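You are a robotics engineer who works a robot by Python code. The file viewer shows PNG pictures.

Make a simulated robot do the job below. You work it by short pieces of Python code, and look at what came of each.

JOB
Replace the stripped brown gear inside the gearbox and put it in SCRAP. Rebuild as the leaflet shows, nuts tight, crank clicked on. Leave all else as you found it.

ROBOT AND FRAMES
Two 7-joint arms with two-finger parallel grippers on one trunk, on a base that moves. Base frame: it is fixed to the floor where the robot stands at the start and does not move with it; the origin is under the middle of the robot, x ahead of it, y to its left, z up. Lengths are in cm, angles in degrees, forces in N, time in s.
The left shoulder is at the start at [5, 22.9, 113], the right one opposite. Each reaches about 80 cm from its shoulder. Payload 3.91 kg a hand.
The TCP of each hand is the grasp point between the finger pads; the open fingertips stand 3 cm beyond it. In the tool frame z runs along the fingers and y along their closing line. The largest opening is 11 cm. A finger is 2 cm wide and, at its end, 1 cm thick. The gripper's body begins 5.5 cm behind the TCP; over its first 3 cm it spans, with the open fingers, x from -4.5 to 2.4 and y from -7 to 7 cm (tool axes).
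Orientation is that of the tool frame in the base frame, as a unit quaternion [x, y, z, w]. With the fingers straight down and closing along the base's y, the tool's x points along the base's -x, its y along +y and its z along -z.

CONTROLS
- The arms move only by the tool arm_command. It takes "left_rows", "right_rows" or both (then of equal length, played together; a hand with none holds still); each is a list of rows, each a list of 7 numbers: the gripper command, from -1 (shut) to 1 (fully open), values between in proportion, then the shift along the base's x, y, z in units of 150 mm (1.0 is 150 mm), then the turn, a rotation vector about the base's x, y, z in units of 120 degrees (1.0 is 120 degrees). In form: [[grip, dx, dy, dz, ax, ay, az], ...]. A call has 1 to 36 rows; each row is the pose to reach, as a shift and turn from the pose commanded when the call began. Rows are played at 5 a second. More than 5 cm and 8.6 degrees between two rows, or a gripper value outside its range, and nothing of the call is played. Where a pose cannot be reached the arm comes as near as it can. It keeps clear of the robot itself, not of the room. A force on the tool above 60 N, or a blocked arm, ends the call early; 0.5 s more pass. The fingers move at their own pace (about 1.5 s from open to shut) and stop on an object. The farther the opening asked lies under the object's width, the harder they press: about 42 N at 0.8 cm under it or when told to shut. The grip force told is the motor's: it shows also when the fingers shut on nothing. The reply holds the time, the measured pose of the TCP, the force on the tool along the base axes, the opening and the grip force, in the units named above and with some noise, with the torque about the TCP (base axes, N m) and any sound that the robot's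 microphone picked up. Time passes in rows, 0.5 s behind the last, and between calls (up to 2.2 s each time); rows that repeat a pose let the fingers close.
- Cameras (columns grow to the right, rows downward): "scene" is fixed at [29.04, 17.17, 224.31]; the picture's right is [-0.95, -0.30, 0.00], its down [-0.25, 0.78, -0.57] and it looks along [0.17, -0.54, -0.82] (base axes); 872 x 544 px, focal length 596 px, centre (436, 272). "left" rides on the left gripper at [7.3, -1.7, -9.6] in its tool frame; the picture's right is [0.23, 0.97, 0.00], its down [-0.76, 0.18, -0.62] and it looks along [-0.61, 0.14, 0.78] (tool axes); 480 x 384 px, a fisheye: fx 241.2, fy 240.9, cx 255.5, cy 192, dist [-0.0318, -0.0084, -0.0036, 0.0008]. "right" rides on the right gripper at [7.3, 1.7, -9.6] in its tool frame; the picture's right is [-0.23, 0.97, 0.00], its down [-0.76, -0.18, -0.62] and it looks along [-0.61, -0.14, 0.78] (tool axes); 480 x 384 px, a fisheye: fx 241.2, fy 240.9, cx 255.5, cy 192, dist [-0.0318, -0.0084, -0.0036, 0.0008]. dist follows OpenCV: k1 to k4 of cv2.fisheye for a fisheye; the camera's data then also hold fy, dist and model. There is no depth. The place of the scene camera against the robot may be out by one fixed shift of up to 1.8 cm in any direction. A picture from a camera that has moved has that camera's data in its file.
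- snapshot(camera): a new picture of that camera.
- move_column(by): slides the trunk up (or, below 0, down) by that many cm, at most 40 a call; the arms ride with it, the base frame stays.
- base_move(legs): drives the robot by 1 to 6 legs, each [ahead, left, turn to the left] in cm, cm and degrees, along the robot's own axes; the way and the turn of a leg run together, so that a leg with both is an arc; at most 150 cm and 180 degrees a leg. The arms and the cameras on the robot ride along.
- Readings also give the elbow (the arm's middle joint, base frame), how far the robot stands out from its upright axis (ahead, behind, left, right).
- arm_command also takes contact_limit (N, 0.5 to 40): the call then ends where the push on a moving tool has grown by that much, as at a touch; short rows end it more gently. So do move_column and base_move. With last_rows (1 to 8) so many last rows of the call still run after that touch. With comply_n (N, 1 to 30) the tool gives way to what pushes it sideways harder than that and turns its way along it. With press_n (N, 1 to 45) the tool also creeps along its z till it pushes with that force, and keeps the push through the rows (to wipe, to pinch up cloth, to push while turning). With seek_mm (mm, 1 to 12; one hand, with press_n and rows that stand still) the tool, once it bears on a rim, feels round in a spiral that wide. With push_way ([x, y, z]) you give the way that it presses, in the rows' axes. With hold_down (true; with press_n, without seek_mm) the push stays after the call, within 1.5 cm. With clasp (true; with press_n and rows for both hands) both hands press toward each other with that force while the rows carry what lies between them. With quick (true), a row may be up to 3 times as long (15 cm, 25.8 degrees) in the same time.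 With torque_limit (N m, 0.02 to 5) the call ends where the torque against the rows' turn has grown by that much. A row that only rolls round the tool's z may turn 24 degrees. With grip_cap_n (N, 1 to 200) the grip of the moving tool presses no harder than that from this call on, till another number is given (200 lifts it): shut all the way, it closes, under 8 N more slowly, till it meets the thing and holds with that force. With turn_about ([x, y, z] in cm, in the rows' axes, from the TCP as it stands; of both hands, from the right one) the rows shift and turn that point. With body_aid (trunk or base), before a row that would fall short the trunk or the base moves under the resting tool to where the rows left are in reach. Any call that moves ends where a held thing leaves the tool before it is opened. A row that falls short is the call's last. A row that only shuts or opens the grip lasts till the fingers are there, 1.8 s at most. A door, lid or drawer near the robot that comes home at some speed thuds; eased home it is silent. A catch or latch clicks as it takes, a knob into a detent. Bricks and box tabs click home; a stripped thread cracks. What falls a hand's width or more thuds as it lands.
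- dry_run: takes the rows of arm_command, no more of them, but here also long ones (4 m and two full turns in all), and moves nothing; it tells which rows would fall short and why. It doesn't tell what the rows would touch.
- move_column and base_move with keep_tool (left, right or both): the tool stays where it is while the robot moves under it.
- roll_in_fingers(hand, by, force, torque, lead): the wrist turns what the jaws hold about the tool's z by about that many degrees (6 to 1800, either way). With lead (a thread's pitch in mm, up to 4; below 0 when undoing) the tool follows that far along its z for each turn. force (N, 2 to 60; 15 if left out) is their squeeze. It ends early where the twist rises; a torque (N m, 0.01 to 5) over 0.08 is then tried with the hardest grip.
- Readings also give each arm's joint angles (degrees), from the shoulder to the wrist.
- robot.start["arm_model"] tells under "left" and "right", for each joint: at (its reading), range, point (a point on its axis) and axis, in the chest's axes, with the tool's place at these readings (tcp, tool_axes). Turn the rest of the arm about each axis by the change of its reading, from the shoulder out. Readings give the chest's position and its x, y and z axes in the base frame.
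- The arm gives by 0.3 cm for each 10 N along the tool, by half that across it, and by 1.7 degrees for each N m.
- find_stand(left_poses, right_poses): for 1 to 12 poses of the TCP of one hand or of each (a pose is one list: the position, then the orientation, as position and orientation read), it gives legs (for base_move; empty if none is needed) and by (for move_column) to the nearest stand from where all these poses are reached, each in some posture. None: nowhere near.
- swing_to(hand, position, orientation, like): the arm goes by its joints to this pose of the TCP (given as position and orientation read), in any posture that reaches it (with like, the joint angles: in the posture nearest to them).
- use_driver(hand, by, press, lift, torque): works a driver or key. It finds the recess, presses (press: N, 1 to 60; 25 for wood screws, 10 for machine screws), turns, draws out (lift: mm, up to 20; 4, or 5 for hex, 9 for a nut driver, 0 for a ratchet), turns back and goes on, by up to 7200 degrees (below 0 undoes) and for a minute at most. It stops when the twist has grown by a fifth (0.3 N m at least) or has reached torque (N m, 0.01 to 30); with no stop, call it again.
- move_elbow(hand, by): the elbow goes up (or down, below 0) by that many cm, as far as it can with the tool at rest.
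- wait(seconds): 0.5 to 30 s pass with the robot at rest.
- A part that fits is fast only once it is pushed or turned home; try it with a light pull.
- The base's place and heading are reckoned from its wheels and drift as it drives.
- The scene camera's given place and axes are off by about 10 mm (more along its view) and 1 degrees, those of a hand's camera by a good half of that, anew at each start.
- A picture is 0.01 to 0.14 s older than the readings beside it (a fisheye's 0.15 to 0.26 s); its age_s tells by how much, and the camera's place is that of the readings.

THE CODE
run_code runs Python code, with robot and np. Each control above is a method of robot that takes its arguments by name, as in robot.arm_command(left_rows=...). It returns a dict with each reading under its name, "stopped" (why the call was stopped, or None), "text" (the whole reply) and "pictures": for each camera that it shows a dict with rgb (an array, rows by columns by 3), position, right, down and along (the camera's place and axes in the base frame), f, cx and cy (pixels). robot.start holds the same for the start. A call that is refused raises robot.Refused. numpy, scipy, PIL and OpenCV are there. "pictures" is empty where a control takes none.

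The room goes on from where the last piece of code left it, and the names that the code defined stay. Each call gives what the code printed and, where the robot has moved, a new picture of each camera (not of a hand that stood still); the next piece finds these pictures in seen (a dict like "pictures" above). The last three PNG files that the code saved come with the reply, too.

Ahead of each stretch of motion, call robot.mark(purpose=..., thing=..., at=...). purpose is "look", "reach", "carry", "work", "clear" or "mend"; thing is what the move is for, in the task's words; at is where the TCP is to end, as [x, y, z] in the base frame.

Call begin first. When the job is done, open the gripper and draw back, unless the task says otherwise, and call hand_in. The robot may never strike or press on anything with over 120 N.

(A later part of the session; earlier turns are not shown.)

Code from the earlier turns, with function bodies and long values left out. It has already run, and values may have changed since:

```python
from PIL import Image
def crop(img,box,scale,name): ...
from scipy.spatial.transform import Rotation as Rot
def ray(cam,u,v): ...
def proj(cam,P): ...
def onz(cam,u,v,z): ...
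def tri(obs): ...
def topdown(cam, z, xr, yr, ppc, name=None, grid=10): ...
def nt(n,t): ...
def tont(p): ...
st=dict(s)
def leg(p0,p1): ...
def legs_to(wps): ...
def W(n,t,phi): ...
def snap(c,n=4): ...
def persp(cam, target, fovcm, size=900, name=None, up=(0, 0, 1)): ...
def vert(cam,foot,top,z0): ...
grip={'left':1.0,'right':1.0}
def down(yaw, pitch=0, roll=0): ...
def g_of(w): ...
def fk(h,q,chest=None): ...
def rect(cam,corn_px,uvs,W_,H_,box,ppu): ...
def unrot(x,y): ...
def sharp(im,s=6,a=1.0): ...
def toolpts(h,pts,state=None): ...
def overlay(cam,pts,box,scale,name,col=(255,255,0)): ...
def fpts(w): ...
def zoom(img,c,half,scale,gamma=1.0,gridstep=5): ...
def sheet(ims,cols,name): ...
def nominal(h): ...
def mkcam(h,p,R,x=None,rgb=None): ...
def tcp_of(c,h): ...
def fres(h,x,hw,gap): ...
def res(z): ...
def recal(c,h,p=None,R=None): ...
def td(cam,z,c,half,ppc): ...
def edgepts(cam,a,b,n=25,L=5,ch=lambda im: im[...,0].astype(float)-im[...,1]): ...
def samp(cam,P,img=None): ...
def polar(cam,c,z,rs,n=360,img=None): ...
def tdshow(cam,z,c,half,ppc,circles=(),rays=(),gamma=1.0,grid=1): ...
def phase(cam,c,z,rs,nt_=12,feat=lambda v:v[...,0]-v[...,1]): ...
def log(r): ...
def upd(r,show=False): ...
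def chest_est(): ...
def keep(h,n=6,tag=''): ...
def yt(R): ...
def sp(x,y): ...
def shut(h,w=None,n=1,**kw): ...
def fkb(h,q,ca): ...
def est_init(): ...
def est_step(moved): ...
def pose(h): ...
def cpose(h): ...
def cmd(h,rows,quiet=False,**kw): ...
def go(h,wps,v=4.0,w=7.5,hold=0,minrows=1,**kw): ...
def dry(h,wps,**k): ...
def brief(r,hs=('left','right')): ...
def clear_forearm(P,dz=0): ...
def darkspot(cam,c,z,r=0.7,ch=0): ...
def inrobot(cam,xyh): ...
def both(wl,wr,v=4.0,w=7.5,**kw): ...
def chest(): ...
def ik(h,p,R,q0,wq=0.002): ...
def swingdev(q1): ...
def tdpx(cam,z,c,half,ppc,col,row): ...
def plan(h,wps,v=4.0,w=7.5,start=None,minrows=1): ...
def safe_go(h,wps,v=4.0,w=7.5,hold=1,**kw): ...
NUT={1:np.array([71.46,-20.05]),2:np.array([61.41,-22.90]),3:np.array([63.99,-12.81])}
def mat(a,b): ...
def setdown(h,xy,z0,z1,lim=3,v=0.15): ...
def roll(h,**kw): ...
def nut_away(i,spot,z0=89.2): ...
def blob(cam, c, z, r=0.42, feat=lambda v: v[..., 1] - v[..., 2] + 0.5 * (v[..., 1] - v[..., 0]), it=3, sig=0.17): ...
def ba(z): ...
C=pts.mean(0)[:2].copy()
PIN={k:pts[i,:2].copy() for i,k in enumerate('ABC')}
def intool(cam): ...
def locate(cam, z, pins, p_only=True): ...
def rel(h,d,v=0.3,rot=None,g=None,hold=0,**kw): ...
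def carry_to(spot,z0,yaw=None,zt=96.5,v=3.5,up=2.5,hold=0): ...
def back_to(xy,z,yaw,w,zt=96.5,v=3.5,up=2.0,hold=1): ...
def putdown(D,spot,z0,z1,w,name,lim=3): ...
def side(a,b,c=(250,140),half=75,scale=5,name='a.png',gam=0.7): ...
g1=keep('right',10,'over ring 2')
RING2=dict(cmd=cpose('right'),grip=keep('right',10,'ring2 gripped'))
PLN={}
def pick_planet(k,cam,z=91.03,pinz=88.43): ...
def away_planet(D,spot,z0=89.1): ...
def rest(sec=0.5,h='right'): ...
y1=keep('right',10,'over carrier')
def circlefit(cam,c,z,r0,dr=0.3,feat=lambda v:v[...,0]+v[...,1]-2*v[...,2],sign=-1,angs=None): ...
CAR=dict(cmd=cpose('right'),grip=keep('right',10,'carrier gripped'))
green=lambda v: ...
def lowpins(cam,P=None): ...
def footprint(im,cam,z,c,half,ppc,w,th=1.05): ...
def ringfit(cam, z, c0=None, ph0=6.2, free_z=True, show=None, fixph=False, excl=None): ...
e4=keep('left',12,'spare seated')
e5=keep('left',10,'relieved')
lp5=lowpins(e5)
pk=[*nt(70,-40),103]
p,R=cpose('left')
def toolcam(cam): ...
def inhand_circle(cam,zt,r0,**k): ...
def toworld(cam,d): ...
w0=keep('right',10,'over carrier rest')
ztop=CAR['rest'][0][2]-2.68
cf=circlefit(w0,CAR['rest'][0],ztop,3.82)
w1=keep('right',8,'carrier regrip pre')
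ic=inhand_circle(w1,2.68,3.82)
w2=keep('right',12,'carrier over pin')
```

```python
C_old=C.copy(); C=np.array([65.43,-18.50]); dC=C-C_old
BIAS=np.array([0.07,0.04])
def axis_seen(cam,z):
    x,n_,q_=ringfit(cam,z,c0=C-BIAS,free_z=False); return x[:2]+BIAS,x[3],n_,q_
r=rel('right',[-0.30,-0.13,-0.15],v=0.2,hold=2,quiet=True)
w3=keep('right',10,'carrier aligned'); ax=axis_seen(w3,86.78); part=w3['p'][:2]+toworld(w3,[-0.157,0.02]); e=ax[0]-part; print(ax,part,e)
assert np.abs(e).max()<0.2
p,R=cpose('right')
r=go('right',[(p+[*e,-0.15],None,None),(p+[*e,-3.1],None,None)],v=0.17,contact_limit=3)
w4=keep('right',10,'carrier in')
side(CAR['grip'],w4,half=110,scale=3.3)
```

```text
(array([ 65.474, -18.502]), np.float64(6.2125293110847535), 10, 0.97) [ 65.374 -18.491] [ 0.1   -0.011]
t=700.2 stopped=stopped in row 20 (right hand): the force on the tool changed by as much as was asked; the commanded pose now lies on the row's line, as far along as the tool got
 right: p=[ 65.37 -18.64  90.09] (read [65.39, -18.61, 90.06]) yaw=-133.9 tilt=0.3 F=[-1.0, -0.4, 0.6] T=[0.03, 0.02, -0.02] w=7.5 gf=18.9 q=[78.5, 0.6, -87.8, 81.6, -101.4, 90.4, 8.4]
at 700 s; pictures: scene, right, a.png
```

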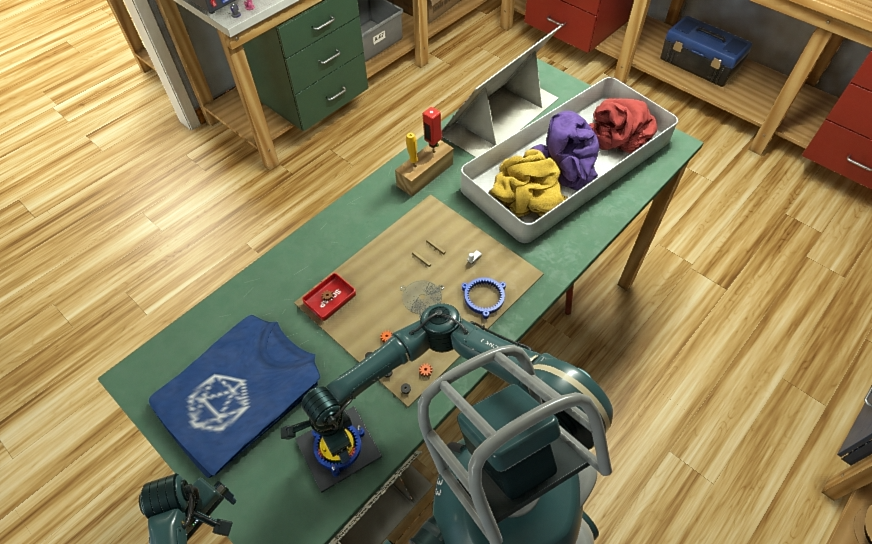

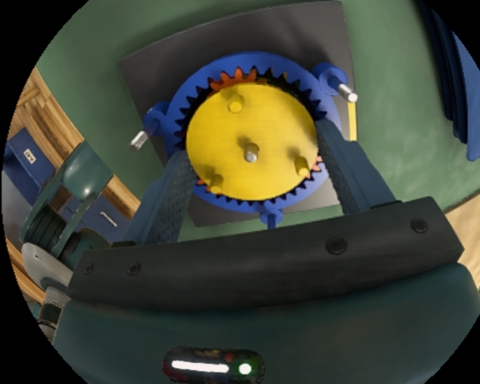

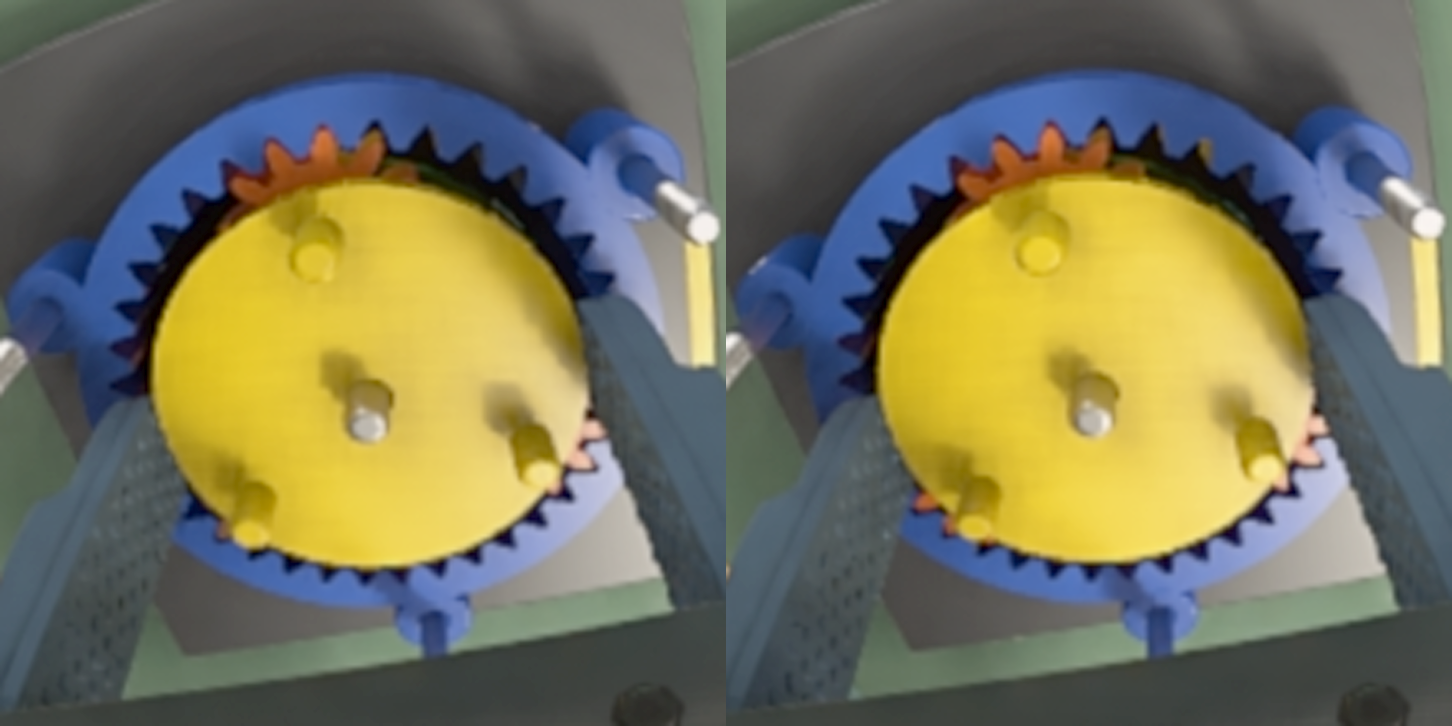

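```python
robot.mark(purpose='clear',thing='yellow carrier',at=[*C,94])
r=shut('right',8.4,1,quiet=True)
w5=keep('right',8,'carrier released')
pr=RING2['rest'][0]
robot.mark(purpose='reach',thing='upper ring',at=pr.tolist())
r=back_to(pr[:2],89.9,-134,11,zt=96,up=4.2,hold=3)
x1=keep('right',10,'ring2 regrip above')
def ring_in_hand(cam,zt,free_z=True,c0=(0,0)):
    # the ring's top face in the hand's own frame (ahead, left), zt below the TCP
    return ringfit(toolcam(cam),-zt,c0=c0,ph0=0.2,free_z=free_z)
for k in ('grip','up','down','rel'): print(k,ring_in_hand(RING2[k],2.08))
print('now',ring_in_hand(x1,2.08+x1['p'][2]-pr[2]),x1['p'][2]-pr[2])
```

```text
t=705.4 stopped=None
 right: p=[ 41.28 -67.79  89.9 ] (read [41.29, -67.84, 89.91]) yaw=-133.8 tilt=0.3 F=[-0.2, 0.2, -0.1] T=[-0.02, -0.01, 0.03] w=10.98 gf=0.0 q=[70.2, 77.8, -78.3, 93.5, -94.4, 82.8, -56.9]
  * right_mean force: [0.5, -0.12, -0.14]
  est-cmd [ 0.05 -0.06  0.  ]
grip (array([ 0.026, -0.018, -2.01 , -0.063]), 21, 0.96)
up (array([-0.02 ,  0.004, -1.939, -0.063]), 25, 0.96)
down (array([ 0.014, -0.012, -1.995,  0.   ]), 21, 0.98)
rel (array([ 0.014, -0.005, -1.988, -0.027]), 21, 0.98)
now (array([-0.02 , -0.105, -3.823, -0.276]), 20, 0.98) 1.6753220142959435
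at 705 s; pictures: scene, right
```

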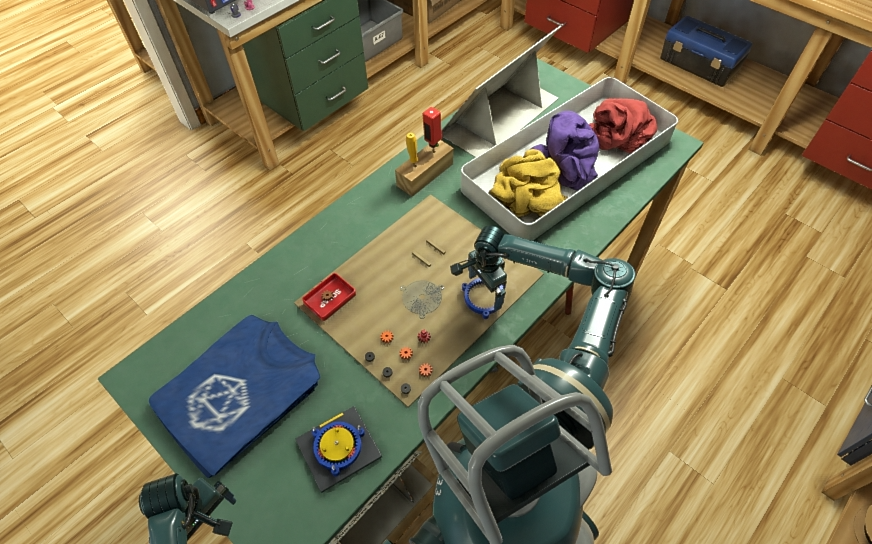

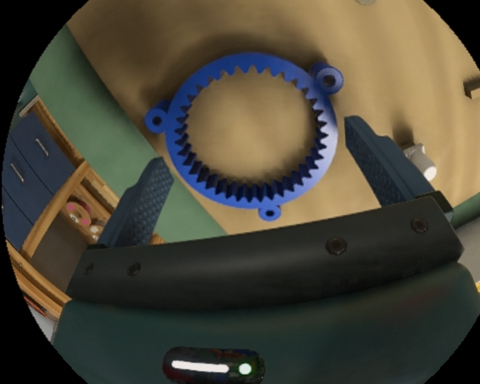

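```python
e=toworld(x1,[-0.05,-0.09]); p,R=cpose('right'); Rn=Rot.from_euler('z',-0.25,degrees=True)*R
r=go('right',[(p+[*e,-0.3],Rn,None),(p+[*e,-1.72],None,None)],v=0.3,contact_limit=3,hold=1); assert not r['stopped']
r=shut('right',None,2,grip_cap_n=22); assert 10.6<r['right_width']<10.9
robot.mark(purpose='carry',thing='upper ring',at=[*C,90.55])
r=carry_to(C,94.2,zt=97,up=2.5,v=3.3,hold=3)
x2=keep('right',12,'ring2 over studs'); print(ring_in_hand(x2,2.0))
side(RING2['up'],x2,half=115,scale=3.3)
```

```text
t=707.4 stopped=None
 right: p=[ 41.24 -67.68  88.13] (read [41.33, -67.68, 88.04]) yaw=-134.4 tilt=0.3 F=[-0.4, 0.5, -0.8] T=[0.03, 0.0, 0.0] w=10.98 gf=0.0 q=[68.3, 77.3, -79.1, 93.0, -95.1, 80.2, -56.2]
  est-cmd [ 0.04 -0.05 -0.05]
t=708.2 stopped=None
 right: p=[ 41.24 -67.68  88.13] (read [41.33, -67.67, 88.04]) yaw=-134.4 tilt=0.3 F=[0.1, -0.1, -0.1] T=[0.04, 0.04, -0.01] w=10.72 gf=18.3 q=[68.3, 77.3, -79.1, 93.0, -95.1, 80.2, -56.2]
  * right_mean force: [-0.16, -0.23, -0.25]
  est-cmd [ 0.04 -0.05 -0.05]
t=713.1 stopped=None
 right: p=[ 65.49 -18.67  94.18] (read [65.44, -18.6, 94.21]) yaw=-134.4 tilt=0.1 F=[-0.8, 1.3, -1.1] T=[0.0, 0.02, 0.01] w=10.72 gf=19.0 q=[83.2, 0.6, -85.3, 82.6, -97.3, 93.7, 9.7]
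  * right_mean force: [0.07, -0.38, -0.62]
  est-cmd [ 0.06 -0.17 -0.02]
(array([ 0.025,  0.001, -1.937,  0.273]), 25, 0.92)
at 713 s; pictures: scene, right, a.png
```

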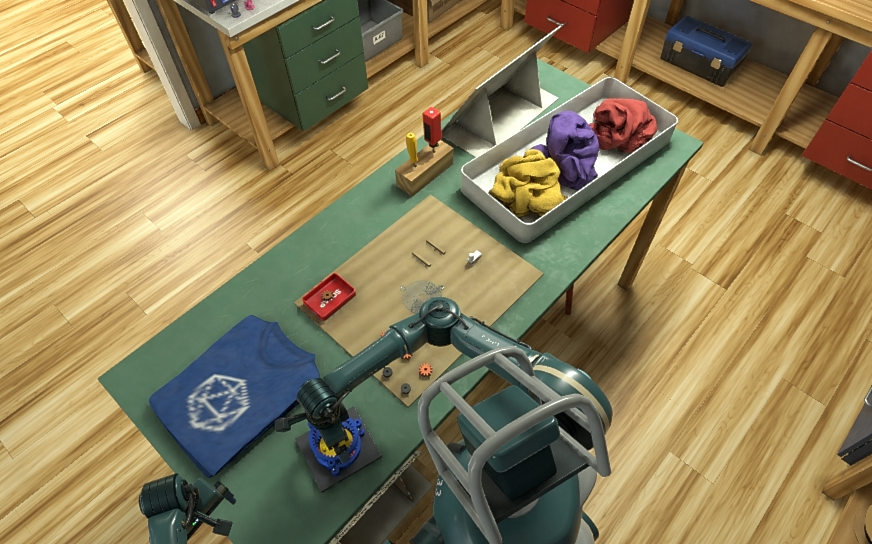

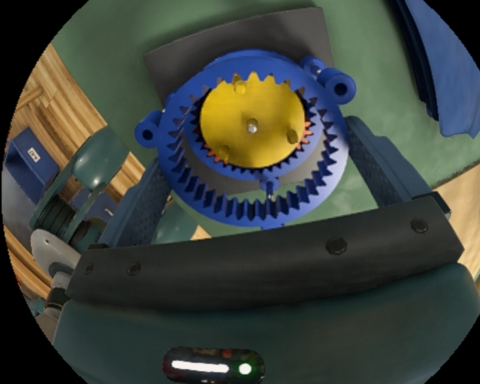

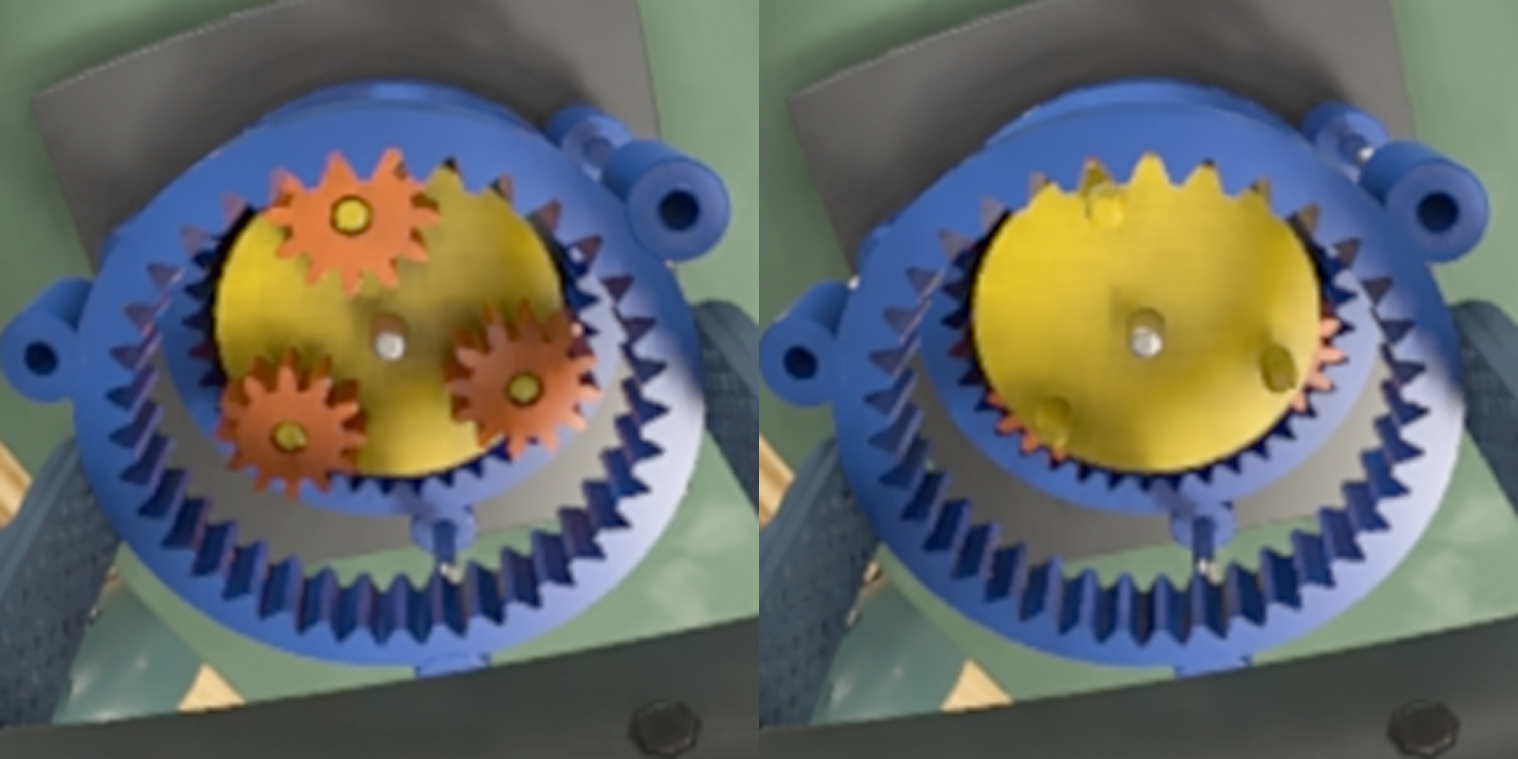

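```python
def cpin(cam,z=88.3):
    tc=toolcam(cam); zt=-(cam['p'][2]-z); P,con=blob(tc,(0,0),zt,r=0.55,feat=lambda v:v[...,2]); return P[:2],con
a_,b_=cpin(RING2['up']),cpin(x2); print(a_,b_,RING2['up']['p'][2],x2['p'][2])
d=(b_[0]-a_[0])-np.array([0.045,-0.003]); e=toworld(x2,d); print('move by',d,e)
assert np.abs(e).max()<0.2
p,R=cpose('right')
r=go('right',[(p+[*e,-0.3],None,None),(p+[*e,-4.0],None,None)],v=0.17,contact_limit=3.5)
x3=keep('right',10,'ring2 in')
side(RING2['grip'],x3,half=115,scale=3.3)
```

```text
(array([0.057, 0.029]), np.float64(128.0)) (array([-0.043,  0.009]), np.float64(132.0)) 94.2143726128091 94.17999887433203
move by [-0.145 -0.017] [0.089 0.116]
t=715.0 stopped=stopped in row 7 (right hand): the force on the tool changed by as much as was asked; the commanded pose now lies on the row's line, as far along as the tool got
 right: p=[ 65.56 -18.47  93.63] (read [65.49, -18.43, 93.65]) yaw=-134.3 tilt=0.2 F=[0.2, 0.0, 0.2] T=[0.03, 0.04, -0.02] w=10.72 gf=19.0 q=[82.7, 0.3, -85.7, 82.2, -97.7, 93.1, 9.5]
at 715 s; pictures: scene, right, a.png
```

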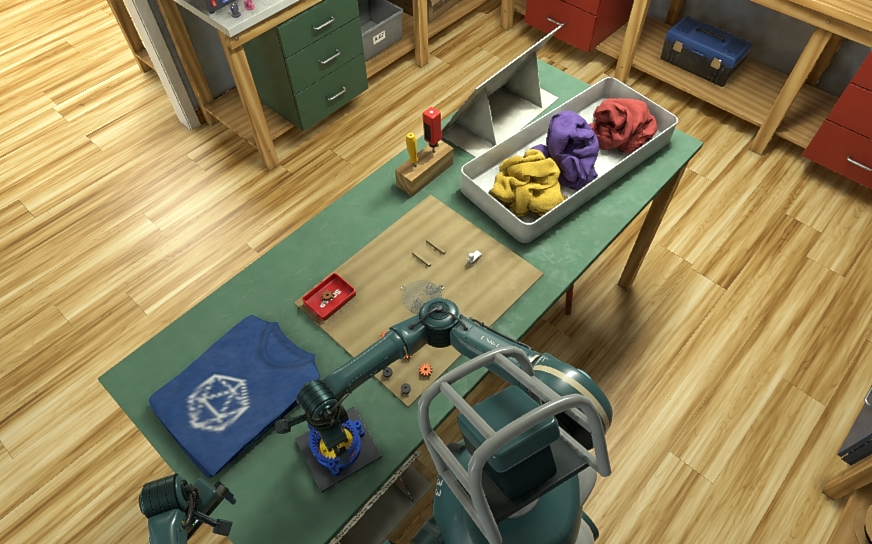

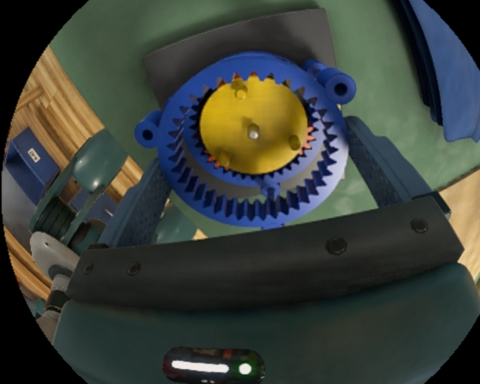

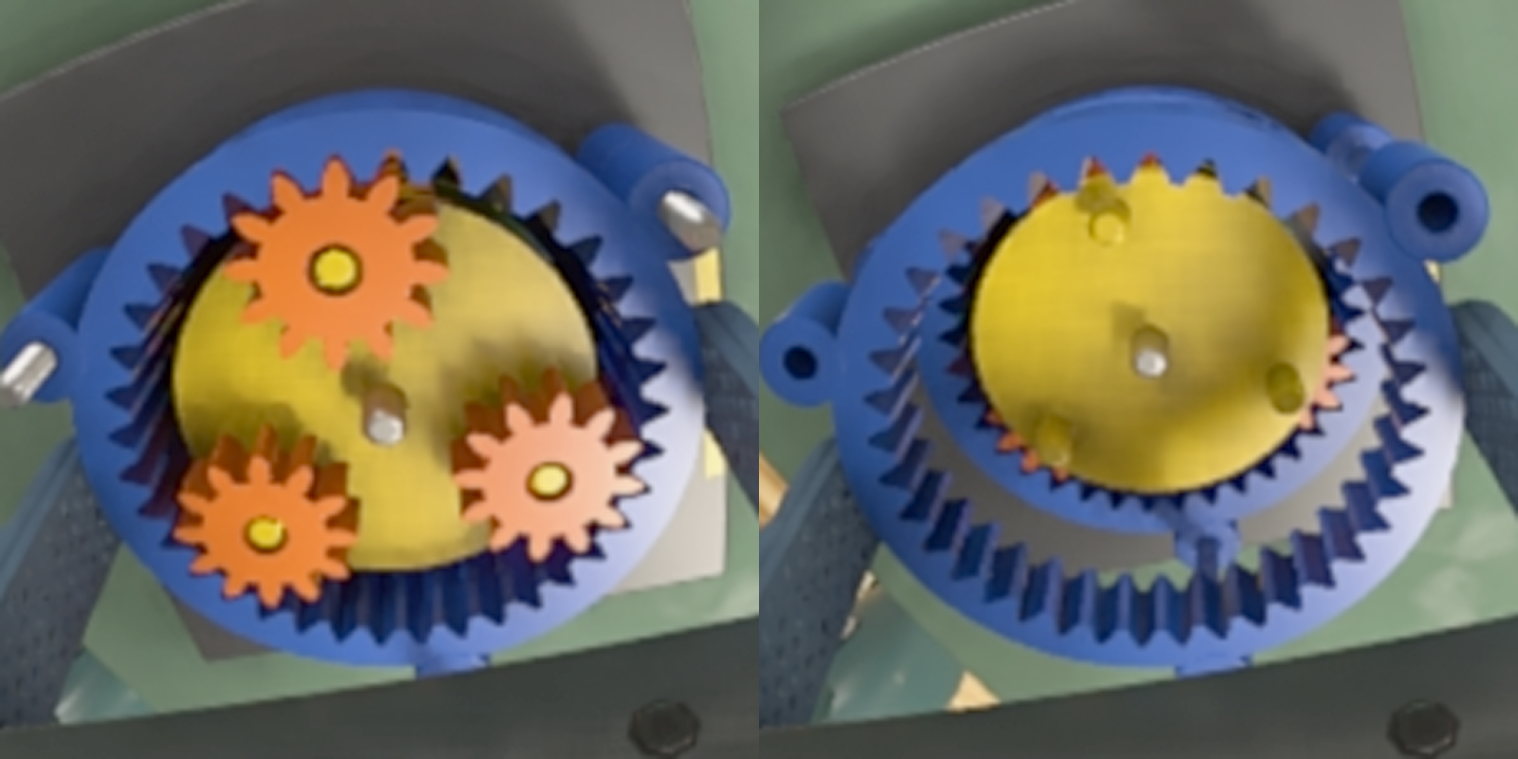

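```python
def ear_holes(cam,zt):
    tc=toolcam(cam); out=[]
    for a in (120,240):   # the two ears near the camera, hand frame
        c=6.0*np.array([np.cos(np.radians(a)),np.sin(np.radians(a))]); cf=circlefit(tc,c,-zt,0.33,dr=0.18,feat=lambda v:v[...,2],sign=1); out.append(np.r_[cf[0],cf[1]])
    return np.array(out)
for nm,c in (('grip',RING2['grip']),('up',RING2['up']),('x2',x2),('x3',x3)):
    print(nm,round(c['p'][2],2),cpin(c)[0],ringfit(toolcam(c),-1.97,c0=(0,0),ph0=0.2,free_z=False)[0],ear_holes(c,1.97).ravel())
for nm,c in (('g1',g1),('y1',y1),('w5',w5),('x2',x2),('x3',x3)):
    print(nm,blob(c,C if nm[0] in 'wx' else C_old,88.3,r=0.55,feat=lambda v:v[...,2]), circlefit(c,C if nm[0] in 'wx' else C_old,87.4,3.8)[:2])
print(ringfit(w5,86.8,c0=C-BIAS),ringfit(CAR['grip'],86.8,c0=C_old-BIAS))
```

```text
grip 90.53 [-0.038  0.031] [ 0.003 -0.011 -1.97  -0.053] [-3.006  5.234  0.397 -2.959 -5.126  0.319]
up 94.21 [0.057 0.029] [-0.003 -0.004 -1.97  -0.061] [-3.008  5.224  0.332 -3.007 -5.206  0.319]
x2 94.18 [-0.043  0.009] [ 0.045 -0.004 -1.97   0.274] [-2.982  5.217  0.334 -2.931 -5.235  0.316]
x3 93.63 [0.189 0.047] [ 0.044 -0.004 -1.97   0.28 ] [-2.981  5.218  0.334 -2.931 -5.235  0.315]
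g1 (array([ 65.684, -18.597,  88.3  ]), np.float64(117.0)) (array([ 65.674, -18.52 ]), np.float64(3.8237974586314882))
y1 (array([ 65.639, -18.674,  88.3  ]), np.float64(108.0)) (array([ 65.602, -18.605]), np.float64(3.82231923266336))
w5 (array([ 65.522, -18.65 ,  88.3  ]), np.float64(112.0)) (array([ 65.521, -18.614]), np.float64(3.814767798713738))
x2 (array([ 65.52 , -18.639,  88.3  ]), np.float64(132.0)) (array([ 65.502, -18.592]), np.float64(3.801845631557151))
x3 (array([ 65.462, -18.622,  88.3  ]), np.float64(131.0)) (array([ 65.479, -18.552]), np.float64(3.8295132973638735))
(array([ 65.409, -18.686,  86.731,   6.025]), 12, 0.97) (array([ 65.663, -18.7  ,  86.873,   6.184]), 12, 0.96)
at 715 s; pictures: none, as the robot has not moved
```

```python
robot.mark(purpose='carry',thing='upper ring',at=[*C,90.55])
e=toworld(x3,[0.165,0.01])
p,R=cpose('right')
r=go('right',[(p+[0,0,0.12],None,None),(p+[*e,0.15],None,None)],v=0.1,hold=3)
x4=keep('right',10,'ring2 realigned'); d=cpin(x4)[0]-np.array([0.044,-0.004])-np.array([-0.03,0.035]); print('left over',d)
e=toworld(x4,d) if np.abs(d).max()>0.05 else np.zeros(2)
assert np.abs(d).max()<0.15
p,R=cpose('right')
r=go('right',[(p+[*(0.7*e),-0.1],None,None),(p+[*(0.7*e),-3.55],None,None)],v=0.15,contact_limit=3.5)
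x5=keep('right',10,'ring2 in'); print(cpin(x5))
side(RING2['grip'],x5,half=115,scale=3.3)
```

```text
t=716.6 stopped=None
 right: p=[ 65.44 -18.5   93.71] (read [65.44, -18.54, 93.74]) yaw=-134.3 tilt=0.1 F=[0.5, 0.4, 0.9] T=[0.01, 0.01, 0.01] w=10.72 gf=19.0 q=[82.8, 0.4, -85.7, 82.5, -97.6, 93.3, 9.7]
  * right_mean force: [0.24, -0.04, -0.55]
  est-cmd [-0.02  0.09 -0.07]
left over [0.038 0.067]
t=719.8 stopped=stopped in row 13 (right hand): the force on the tool changed by as much as was asked; the commanded pose now lies on the row's line, as far along as the tool got
 right: p=[ 65.46 -18.55  92.24] (read [65.53, -18.55, 92.28]) yaw=-134.3 tilt=0.2 F=[0.0, 0.3, 1.2] T=[0.02, 0.03, 0.02] w=10.72 gf=18.8 q=[81.5, 0.5, -86.8, 82.2, -98.7, 91.9, 9.4]
(array([-0.015,  0.028]), np.float64(107.25))
at 720 s; pictures: scene, right, a.png
```

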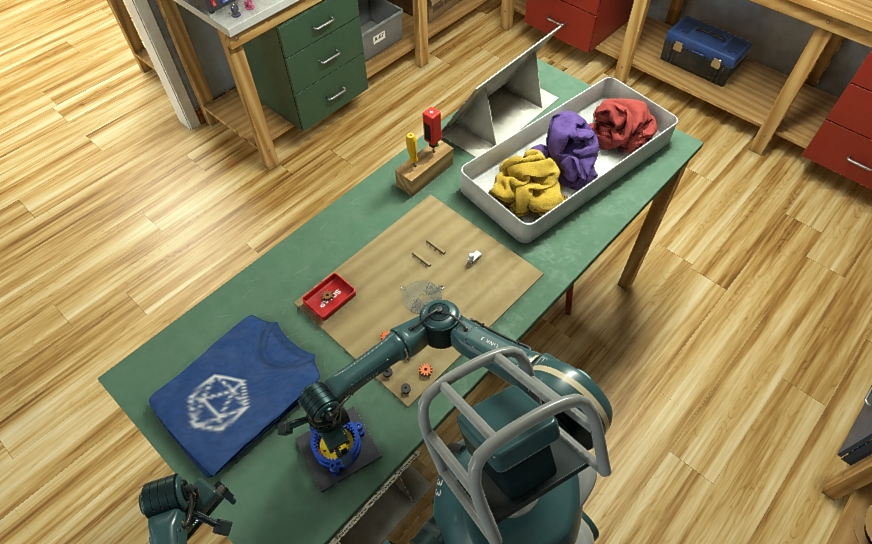

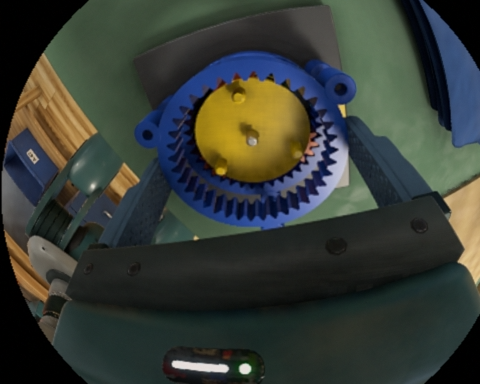

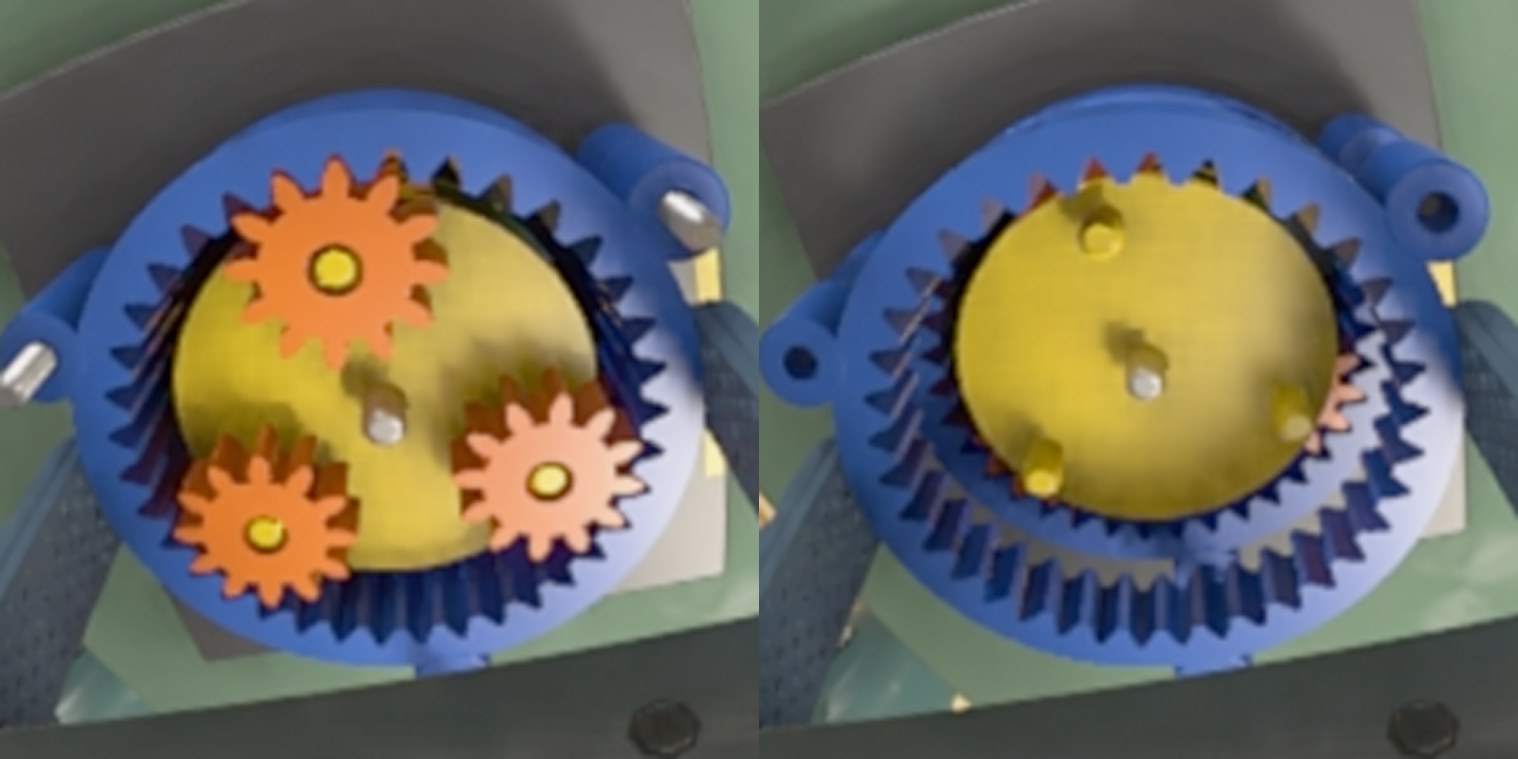

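```python
def wiggle(h,n=14,amp=0.05,rot=0.3,press=5,period=6,**kw):
    rows=[]
    for i in range(n):
        a=2*np.pi*i/period; k=min(1,(i+1)/3,(n-1-i)/2)
        rows.append([grip[h],k*amp*np.cos(a)/15,k*amp*np.sin(a)/15,0,0,0,k*rot*np.sin(a*0.75)/120])
    return cmd(h,rows,press_n=press,**kw)
robot.mark(purpose='work',thing='upper ring',at=[*C,90.55])
r=wiggle('right',n=14,amp=0.05,rot=0.3,press=5)
x6=keep('right',10,'ring2 wiggled'); print(cpin(x6))
side(RING2['grip'],x6,half=115,scale=3.3)
```

```text
t=722.8 stopped=None
 right: p=[ 65.41 -18.54  90.45] (read [65.48, -18.59, 90.57]) yaw=-134.1 tilt=0.4 F=[0.4, 0.8, 4.5] T=[0.1, 0.21, -0.05] w=10.72 gf=18.6 q=[79.9, 0.5, -88.1, 81.7, -99.9, 90.3, 8.9]
(array([-0.06 ,  0.045]), np.float64(112.0))
at 723 s; pictures: scene, right, a.png
```

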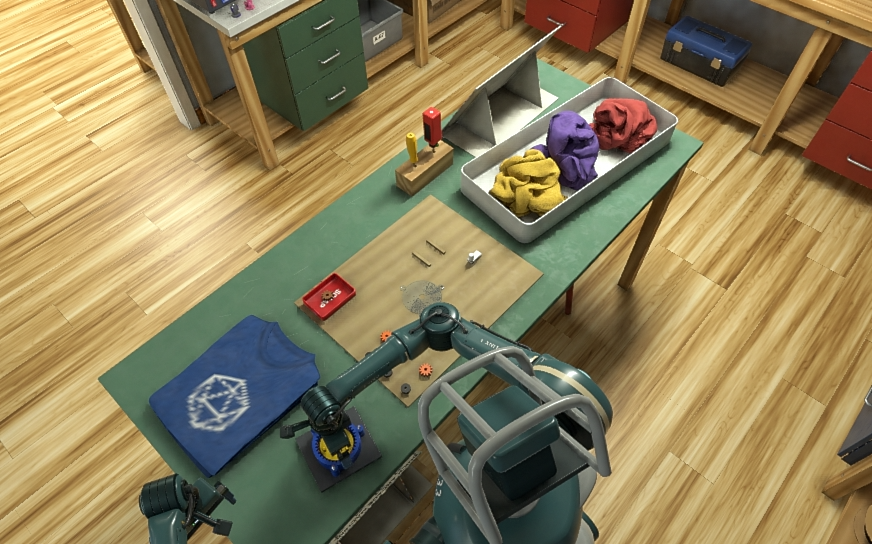

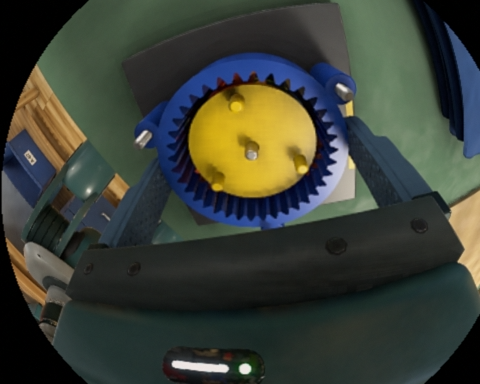

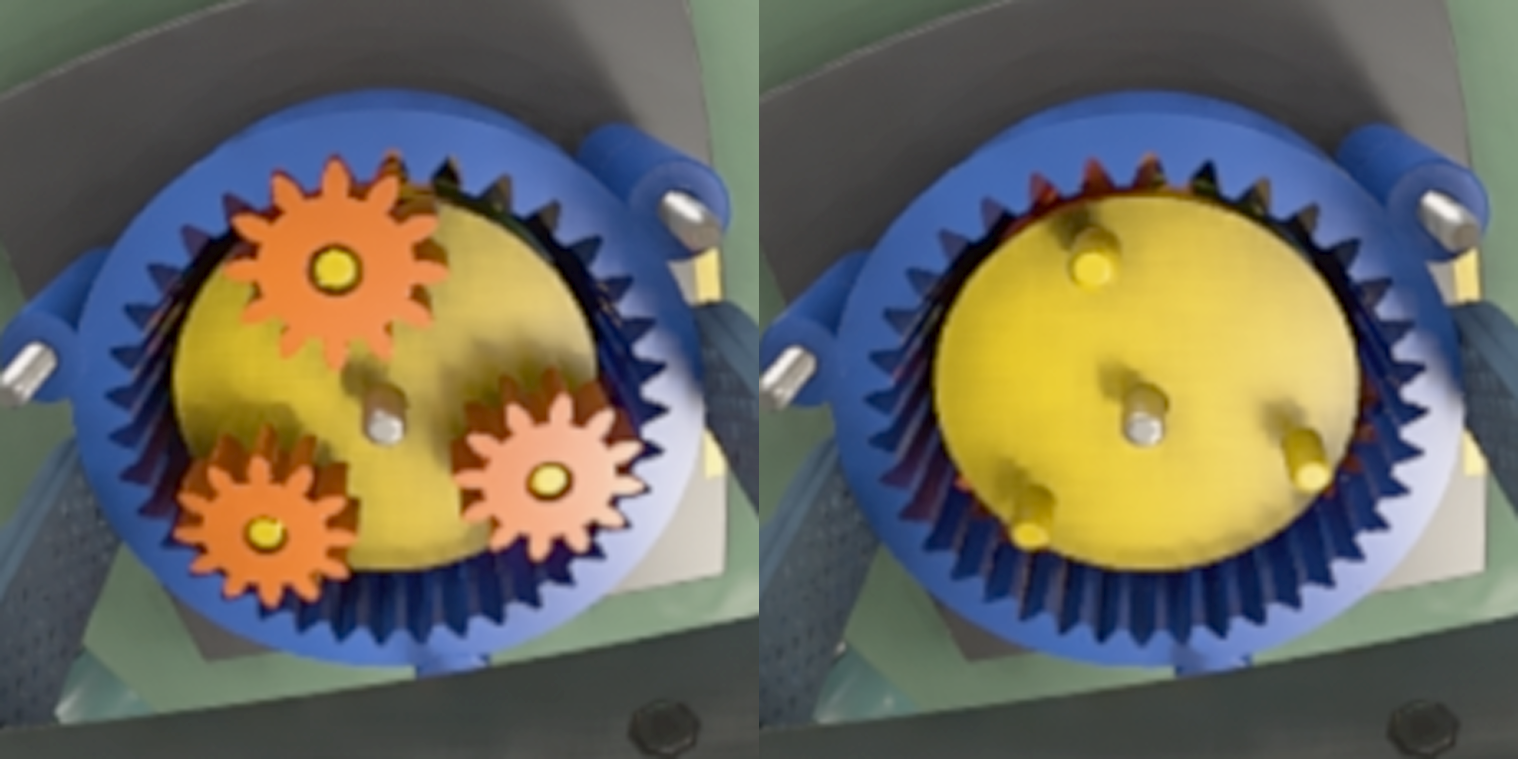

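```python
import inspect
print(pose('right'))
print(PIN,NUT,C,dC)
for k in PLN: print(k, {kk:(type(v).__name__ if isinstance(v,dict) else v) for kk,v in PLN[k].items()})
```

```text
(array([ 65.406, -18.535,  90.454]), Rotation.from_matrix(array([[ 0.696,  0.718, -0.005],
                            [ 0.718, -0.696,  0.004],
                            [-0.001, -0.006, -1.   ]])))
{'A': array([ 67.716, -16.418]), 'B': array([ 66.467, -21.449]), 'C': array([ 62.739, -17.85 ])} {1: array([ 71.46, -20.06]), 2: array([ 61.45, -22.89]), 3: array([ 63.99, -12.81])} [ 65.43 -18.5 ] [-0.211  0.073]
A {'cmd': (array([ 67.68 , -16.383,  91.14 ]), Rotation.from_matrix(array([[ 0.695,  0.719, -0.   ],
                            [ 0.719, -0.695, -0.   ],
                            [-0.   , -0.   , -1.   ]]))), 'grip': 'dict', 'up': 'dict', 'down': 'dict', 'rest': (array([ 63.124, -49.054,  88.153]), Rotation.from_matrix(array([[ 0.694,  0.72 , -0.003],
                            [ 0.72 , -0.694, -0.004],
                            [-0.005,  0.001, -1.   ]]))), 'spot': array([ 63.142, -49.075]), 'rel': 'dict'}
B {'cmd': (array([ 66.431, -21.425,  91.091]), Rotation.from_matrix(array([[-0.276,  0.961, -0.   ],
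                            [ 0.961,  0.276,  0.   ],
                            [ 0.   , -0.   , -1.   ]]))), 'grip': 'dict', 'up': 'dict', 'down': 'dict', 'rest': (array([ 57.027, -45.817,  88.213]), Rotation.from_matrix(array([[-0.27 ,  0.963, -0.003],
                            [ 0.963,  0.27 ,  0.001],
                            [ 0.002, -0.002, -1.   ]]))), 'spot': array([ 56.975, -45.764]), 'rel': 'dict'}
C {'cmd': (array([ 62.815, -17.921,  91.027]), Rotation.from_matrix(array([[-0.97 ,  0.242, -0.   ],
                            [ 0.242,  0.97 ,  0.   ],
                            [ 0.   , -0.   , -1.   ]]))), 'grip': 'dict', 'up': 'dict', 'down': 'dict', 'rest': (array([ 50.943, -42.452,  88.13 ]), Rotation.from_matrix(array([[-0.972,  0.236, -0.001],
                            [ 0.236,  0.972, -0.001],
                            [ 0.001, -0.001, -1.   ]]))), 'spot': array([ 50.984, -42.547]), 'rel': 'dict'}
at 723 s; pictures: none, as the robot has not moved
```

```python
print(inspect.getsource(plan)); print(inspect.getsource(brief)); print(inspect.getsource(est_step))
c=keep('right',8,'ring seated, before release')
sc=snap('scene',4)
Image.fromarray(sc['rgb']).resize((1308,816),Image.LANCZOS).save('a.png')
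Image.fromarray(c['rgb']).resize((960,768),Image.LANCZOS).save('b.png')
PIN0={k:v.copy() for k,v in PIN.items()}; NUT0={k:v.copy() for k,v in NUT.items()}
sh=np.array([-0.17,0.04])
Image.fromarray(tdshow(c,88.43,C,7.5,60,circles=[(p+sh,0.3) for p in PIN0.values()]+[(C_old+sh,0.3)],gamma=0.8)).save('c.png')
print(locate(c,88.43,{k:v+sh for k,v in PIN0.items()}))
print(st['right_force'],st['right_width'])
```

```text
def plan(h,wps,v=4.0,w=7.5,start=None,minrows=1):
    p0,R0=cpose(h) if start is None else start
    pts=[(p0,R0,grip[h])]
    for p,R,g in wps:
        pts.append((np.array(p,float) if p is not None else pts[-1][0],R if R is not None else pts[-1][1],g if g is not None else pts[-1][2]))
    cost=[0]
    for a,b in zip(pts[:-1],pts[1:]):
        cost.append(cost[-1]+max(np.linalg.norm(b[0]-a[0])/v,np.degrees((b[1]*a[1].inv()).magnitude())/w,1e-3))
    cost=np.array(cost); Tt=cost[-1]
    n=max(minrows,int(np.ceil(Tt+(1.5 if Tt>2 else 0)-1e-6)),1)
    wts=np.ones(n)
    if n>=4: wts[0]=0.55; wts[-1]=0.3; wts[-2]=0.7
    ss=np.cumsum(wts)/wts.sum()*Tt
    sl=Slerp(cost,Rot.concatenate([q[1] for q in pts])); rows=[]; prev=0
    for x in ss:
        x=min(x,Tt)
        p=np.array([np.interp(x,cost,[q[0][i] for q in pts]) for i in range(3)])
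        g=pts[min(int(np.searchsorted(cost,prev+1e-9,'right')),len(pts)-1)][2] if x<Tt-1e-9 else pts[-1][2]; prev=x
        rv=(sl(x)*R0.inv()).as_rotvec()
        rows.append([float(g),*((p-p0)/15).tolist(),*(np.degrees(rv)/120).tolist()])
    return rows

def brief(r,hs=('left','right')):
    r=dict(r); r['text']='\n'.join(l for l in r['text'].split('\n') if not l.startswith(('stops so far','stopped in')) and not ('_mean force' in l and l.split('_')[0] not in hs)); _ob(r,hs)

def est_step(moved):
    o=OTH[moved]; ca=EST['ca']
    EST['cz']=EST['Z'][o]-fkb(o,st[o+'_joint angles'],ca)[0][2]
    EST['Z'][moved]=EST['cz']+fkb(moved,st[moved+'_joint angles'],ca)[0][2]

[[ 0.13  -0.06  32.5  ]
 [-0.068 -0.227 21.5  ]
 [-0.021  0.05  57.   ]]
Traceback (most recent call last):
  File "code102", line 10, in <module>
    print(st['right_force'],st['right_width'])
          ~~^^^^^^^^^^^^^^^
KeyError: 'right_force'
at 723 s; pictures: a.png, b.png, c.png
```

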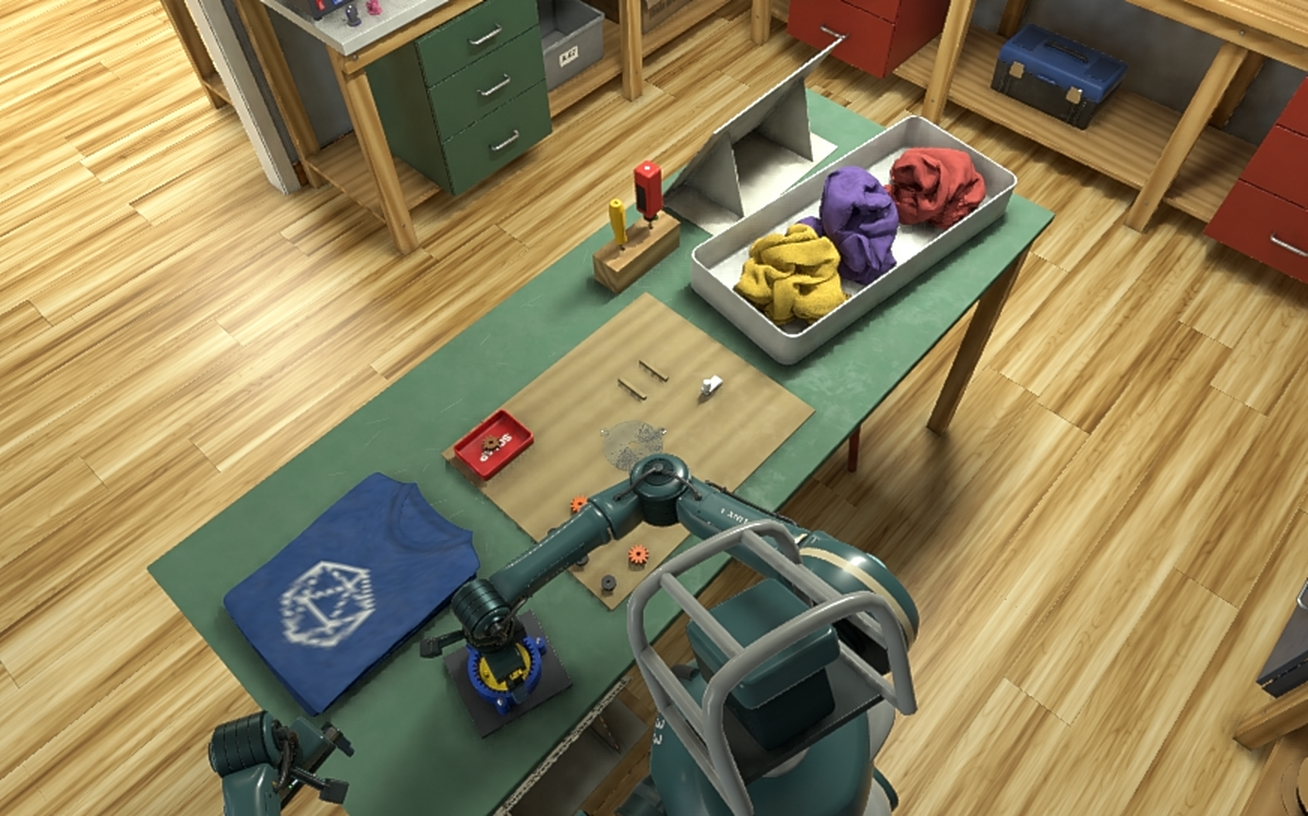

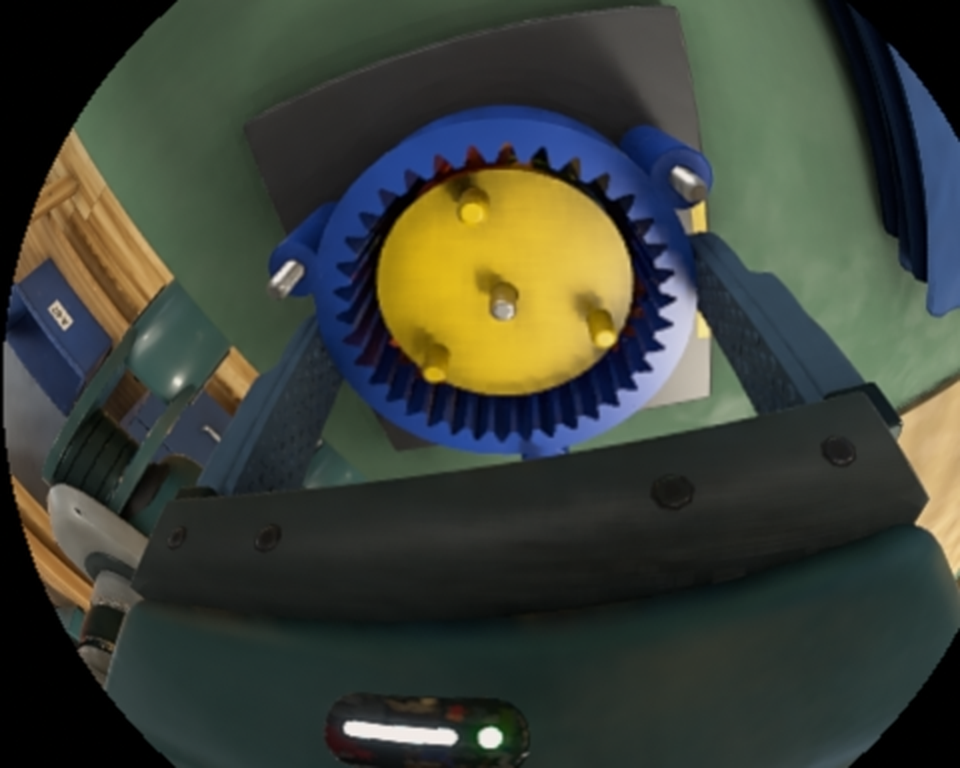

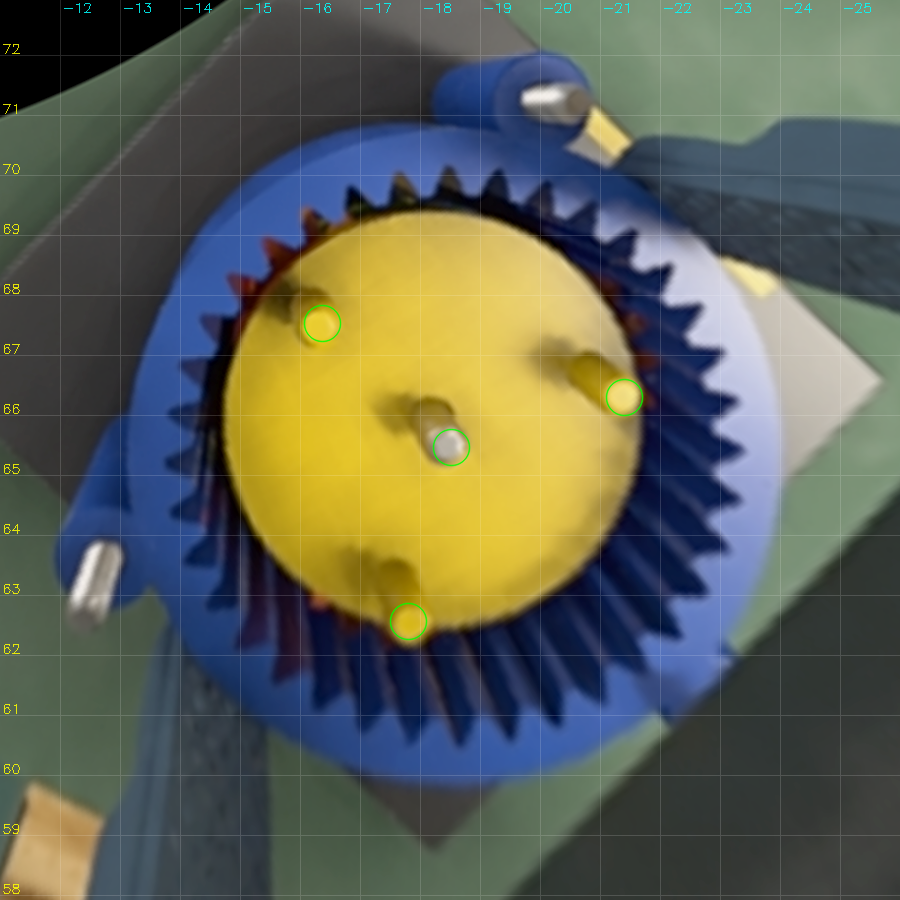

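```python
print([k for k in st if k.startswith('right')])
for k in PIN: PIN[k]=PIN0[k]+sh
for k in NUT: NUT[k]=NUT0[k]+sh
C=C_old+sh
p,R=pose('right')
robot.mark(purpose='clear',thing='upper ring',at=[*p[:2],p[2]+2.5])
r=go('right',[(p+[0,0,0.1],None,1.0)],v=0.1,hold=3)
print(st['right_width'])
r=rel('right',np.array([0,0,1.8]),v=0.4,contact_limit=6)
```

```text
['right_position', 'right_orientation', 'right_wrist_force', 'right_torque', 'right_width', 'right_grasp_force', 'right_joint angles', 'right_elbow', 'right_mean force', "right joints allow a turn about the tool's z of"]
t=723.7 stopped=None
 right: p=[ 65.39 -18.53  90.34] (read [65.5, -18.63, 90.42]) yaw=-134.1 tilt=0.3 F=[-0.5, 0.1, -0.9] T=[-0.02, -0.01, 0.01] w=11.01 gf=0.1 q=[79.8, 0.5, -88.2, 81.7, -100.0, 90.2, 8.9]
  * right_mean force: [-0.15, 0.27, 0.12]
  est-cmd [-0.01  0.   -0.22]
11.01
t=725.2 stopped=None
 right: p=[ 65.47 -18.59  92.18] (read [65.49, -18.72, 92.18]) yaw=-134.2 tilt=0.3 F=[-0.1, -0.5, -0.8] T=[-0.01, 0.02, -0.03] w=11.01 gf=0.1 q=[81.5, 0.6, -86.9, 82.2, -98.6, 91.7, 9.2]
  est-cmd [ 0.07 -0.05 -0.18]
at 725 s; pictures: scene, right
```

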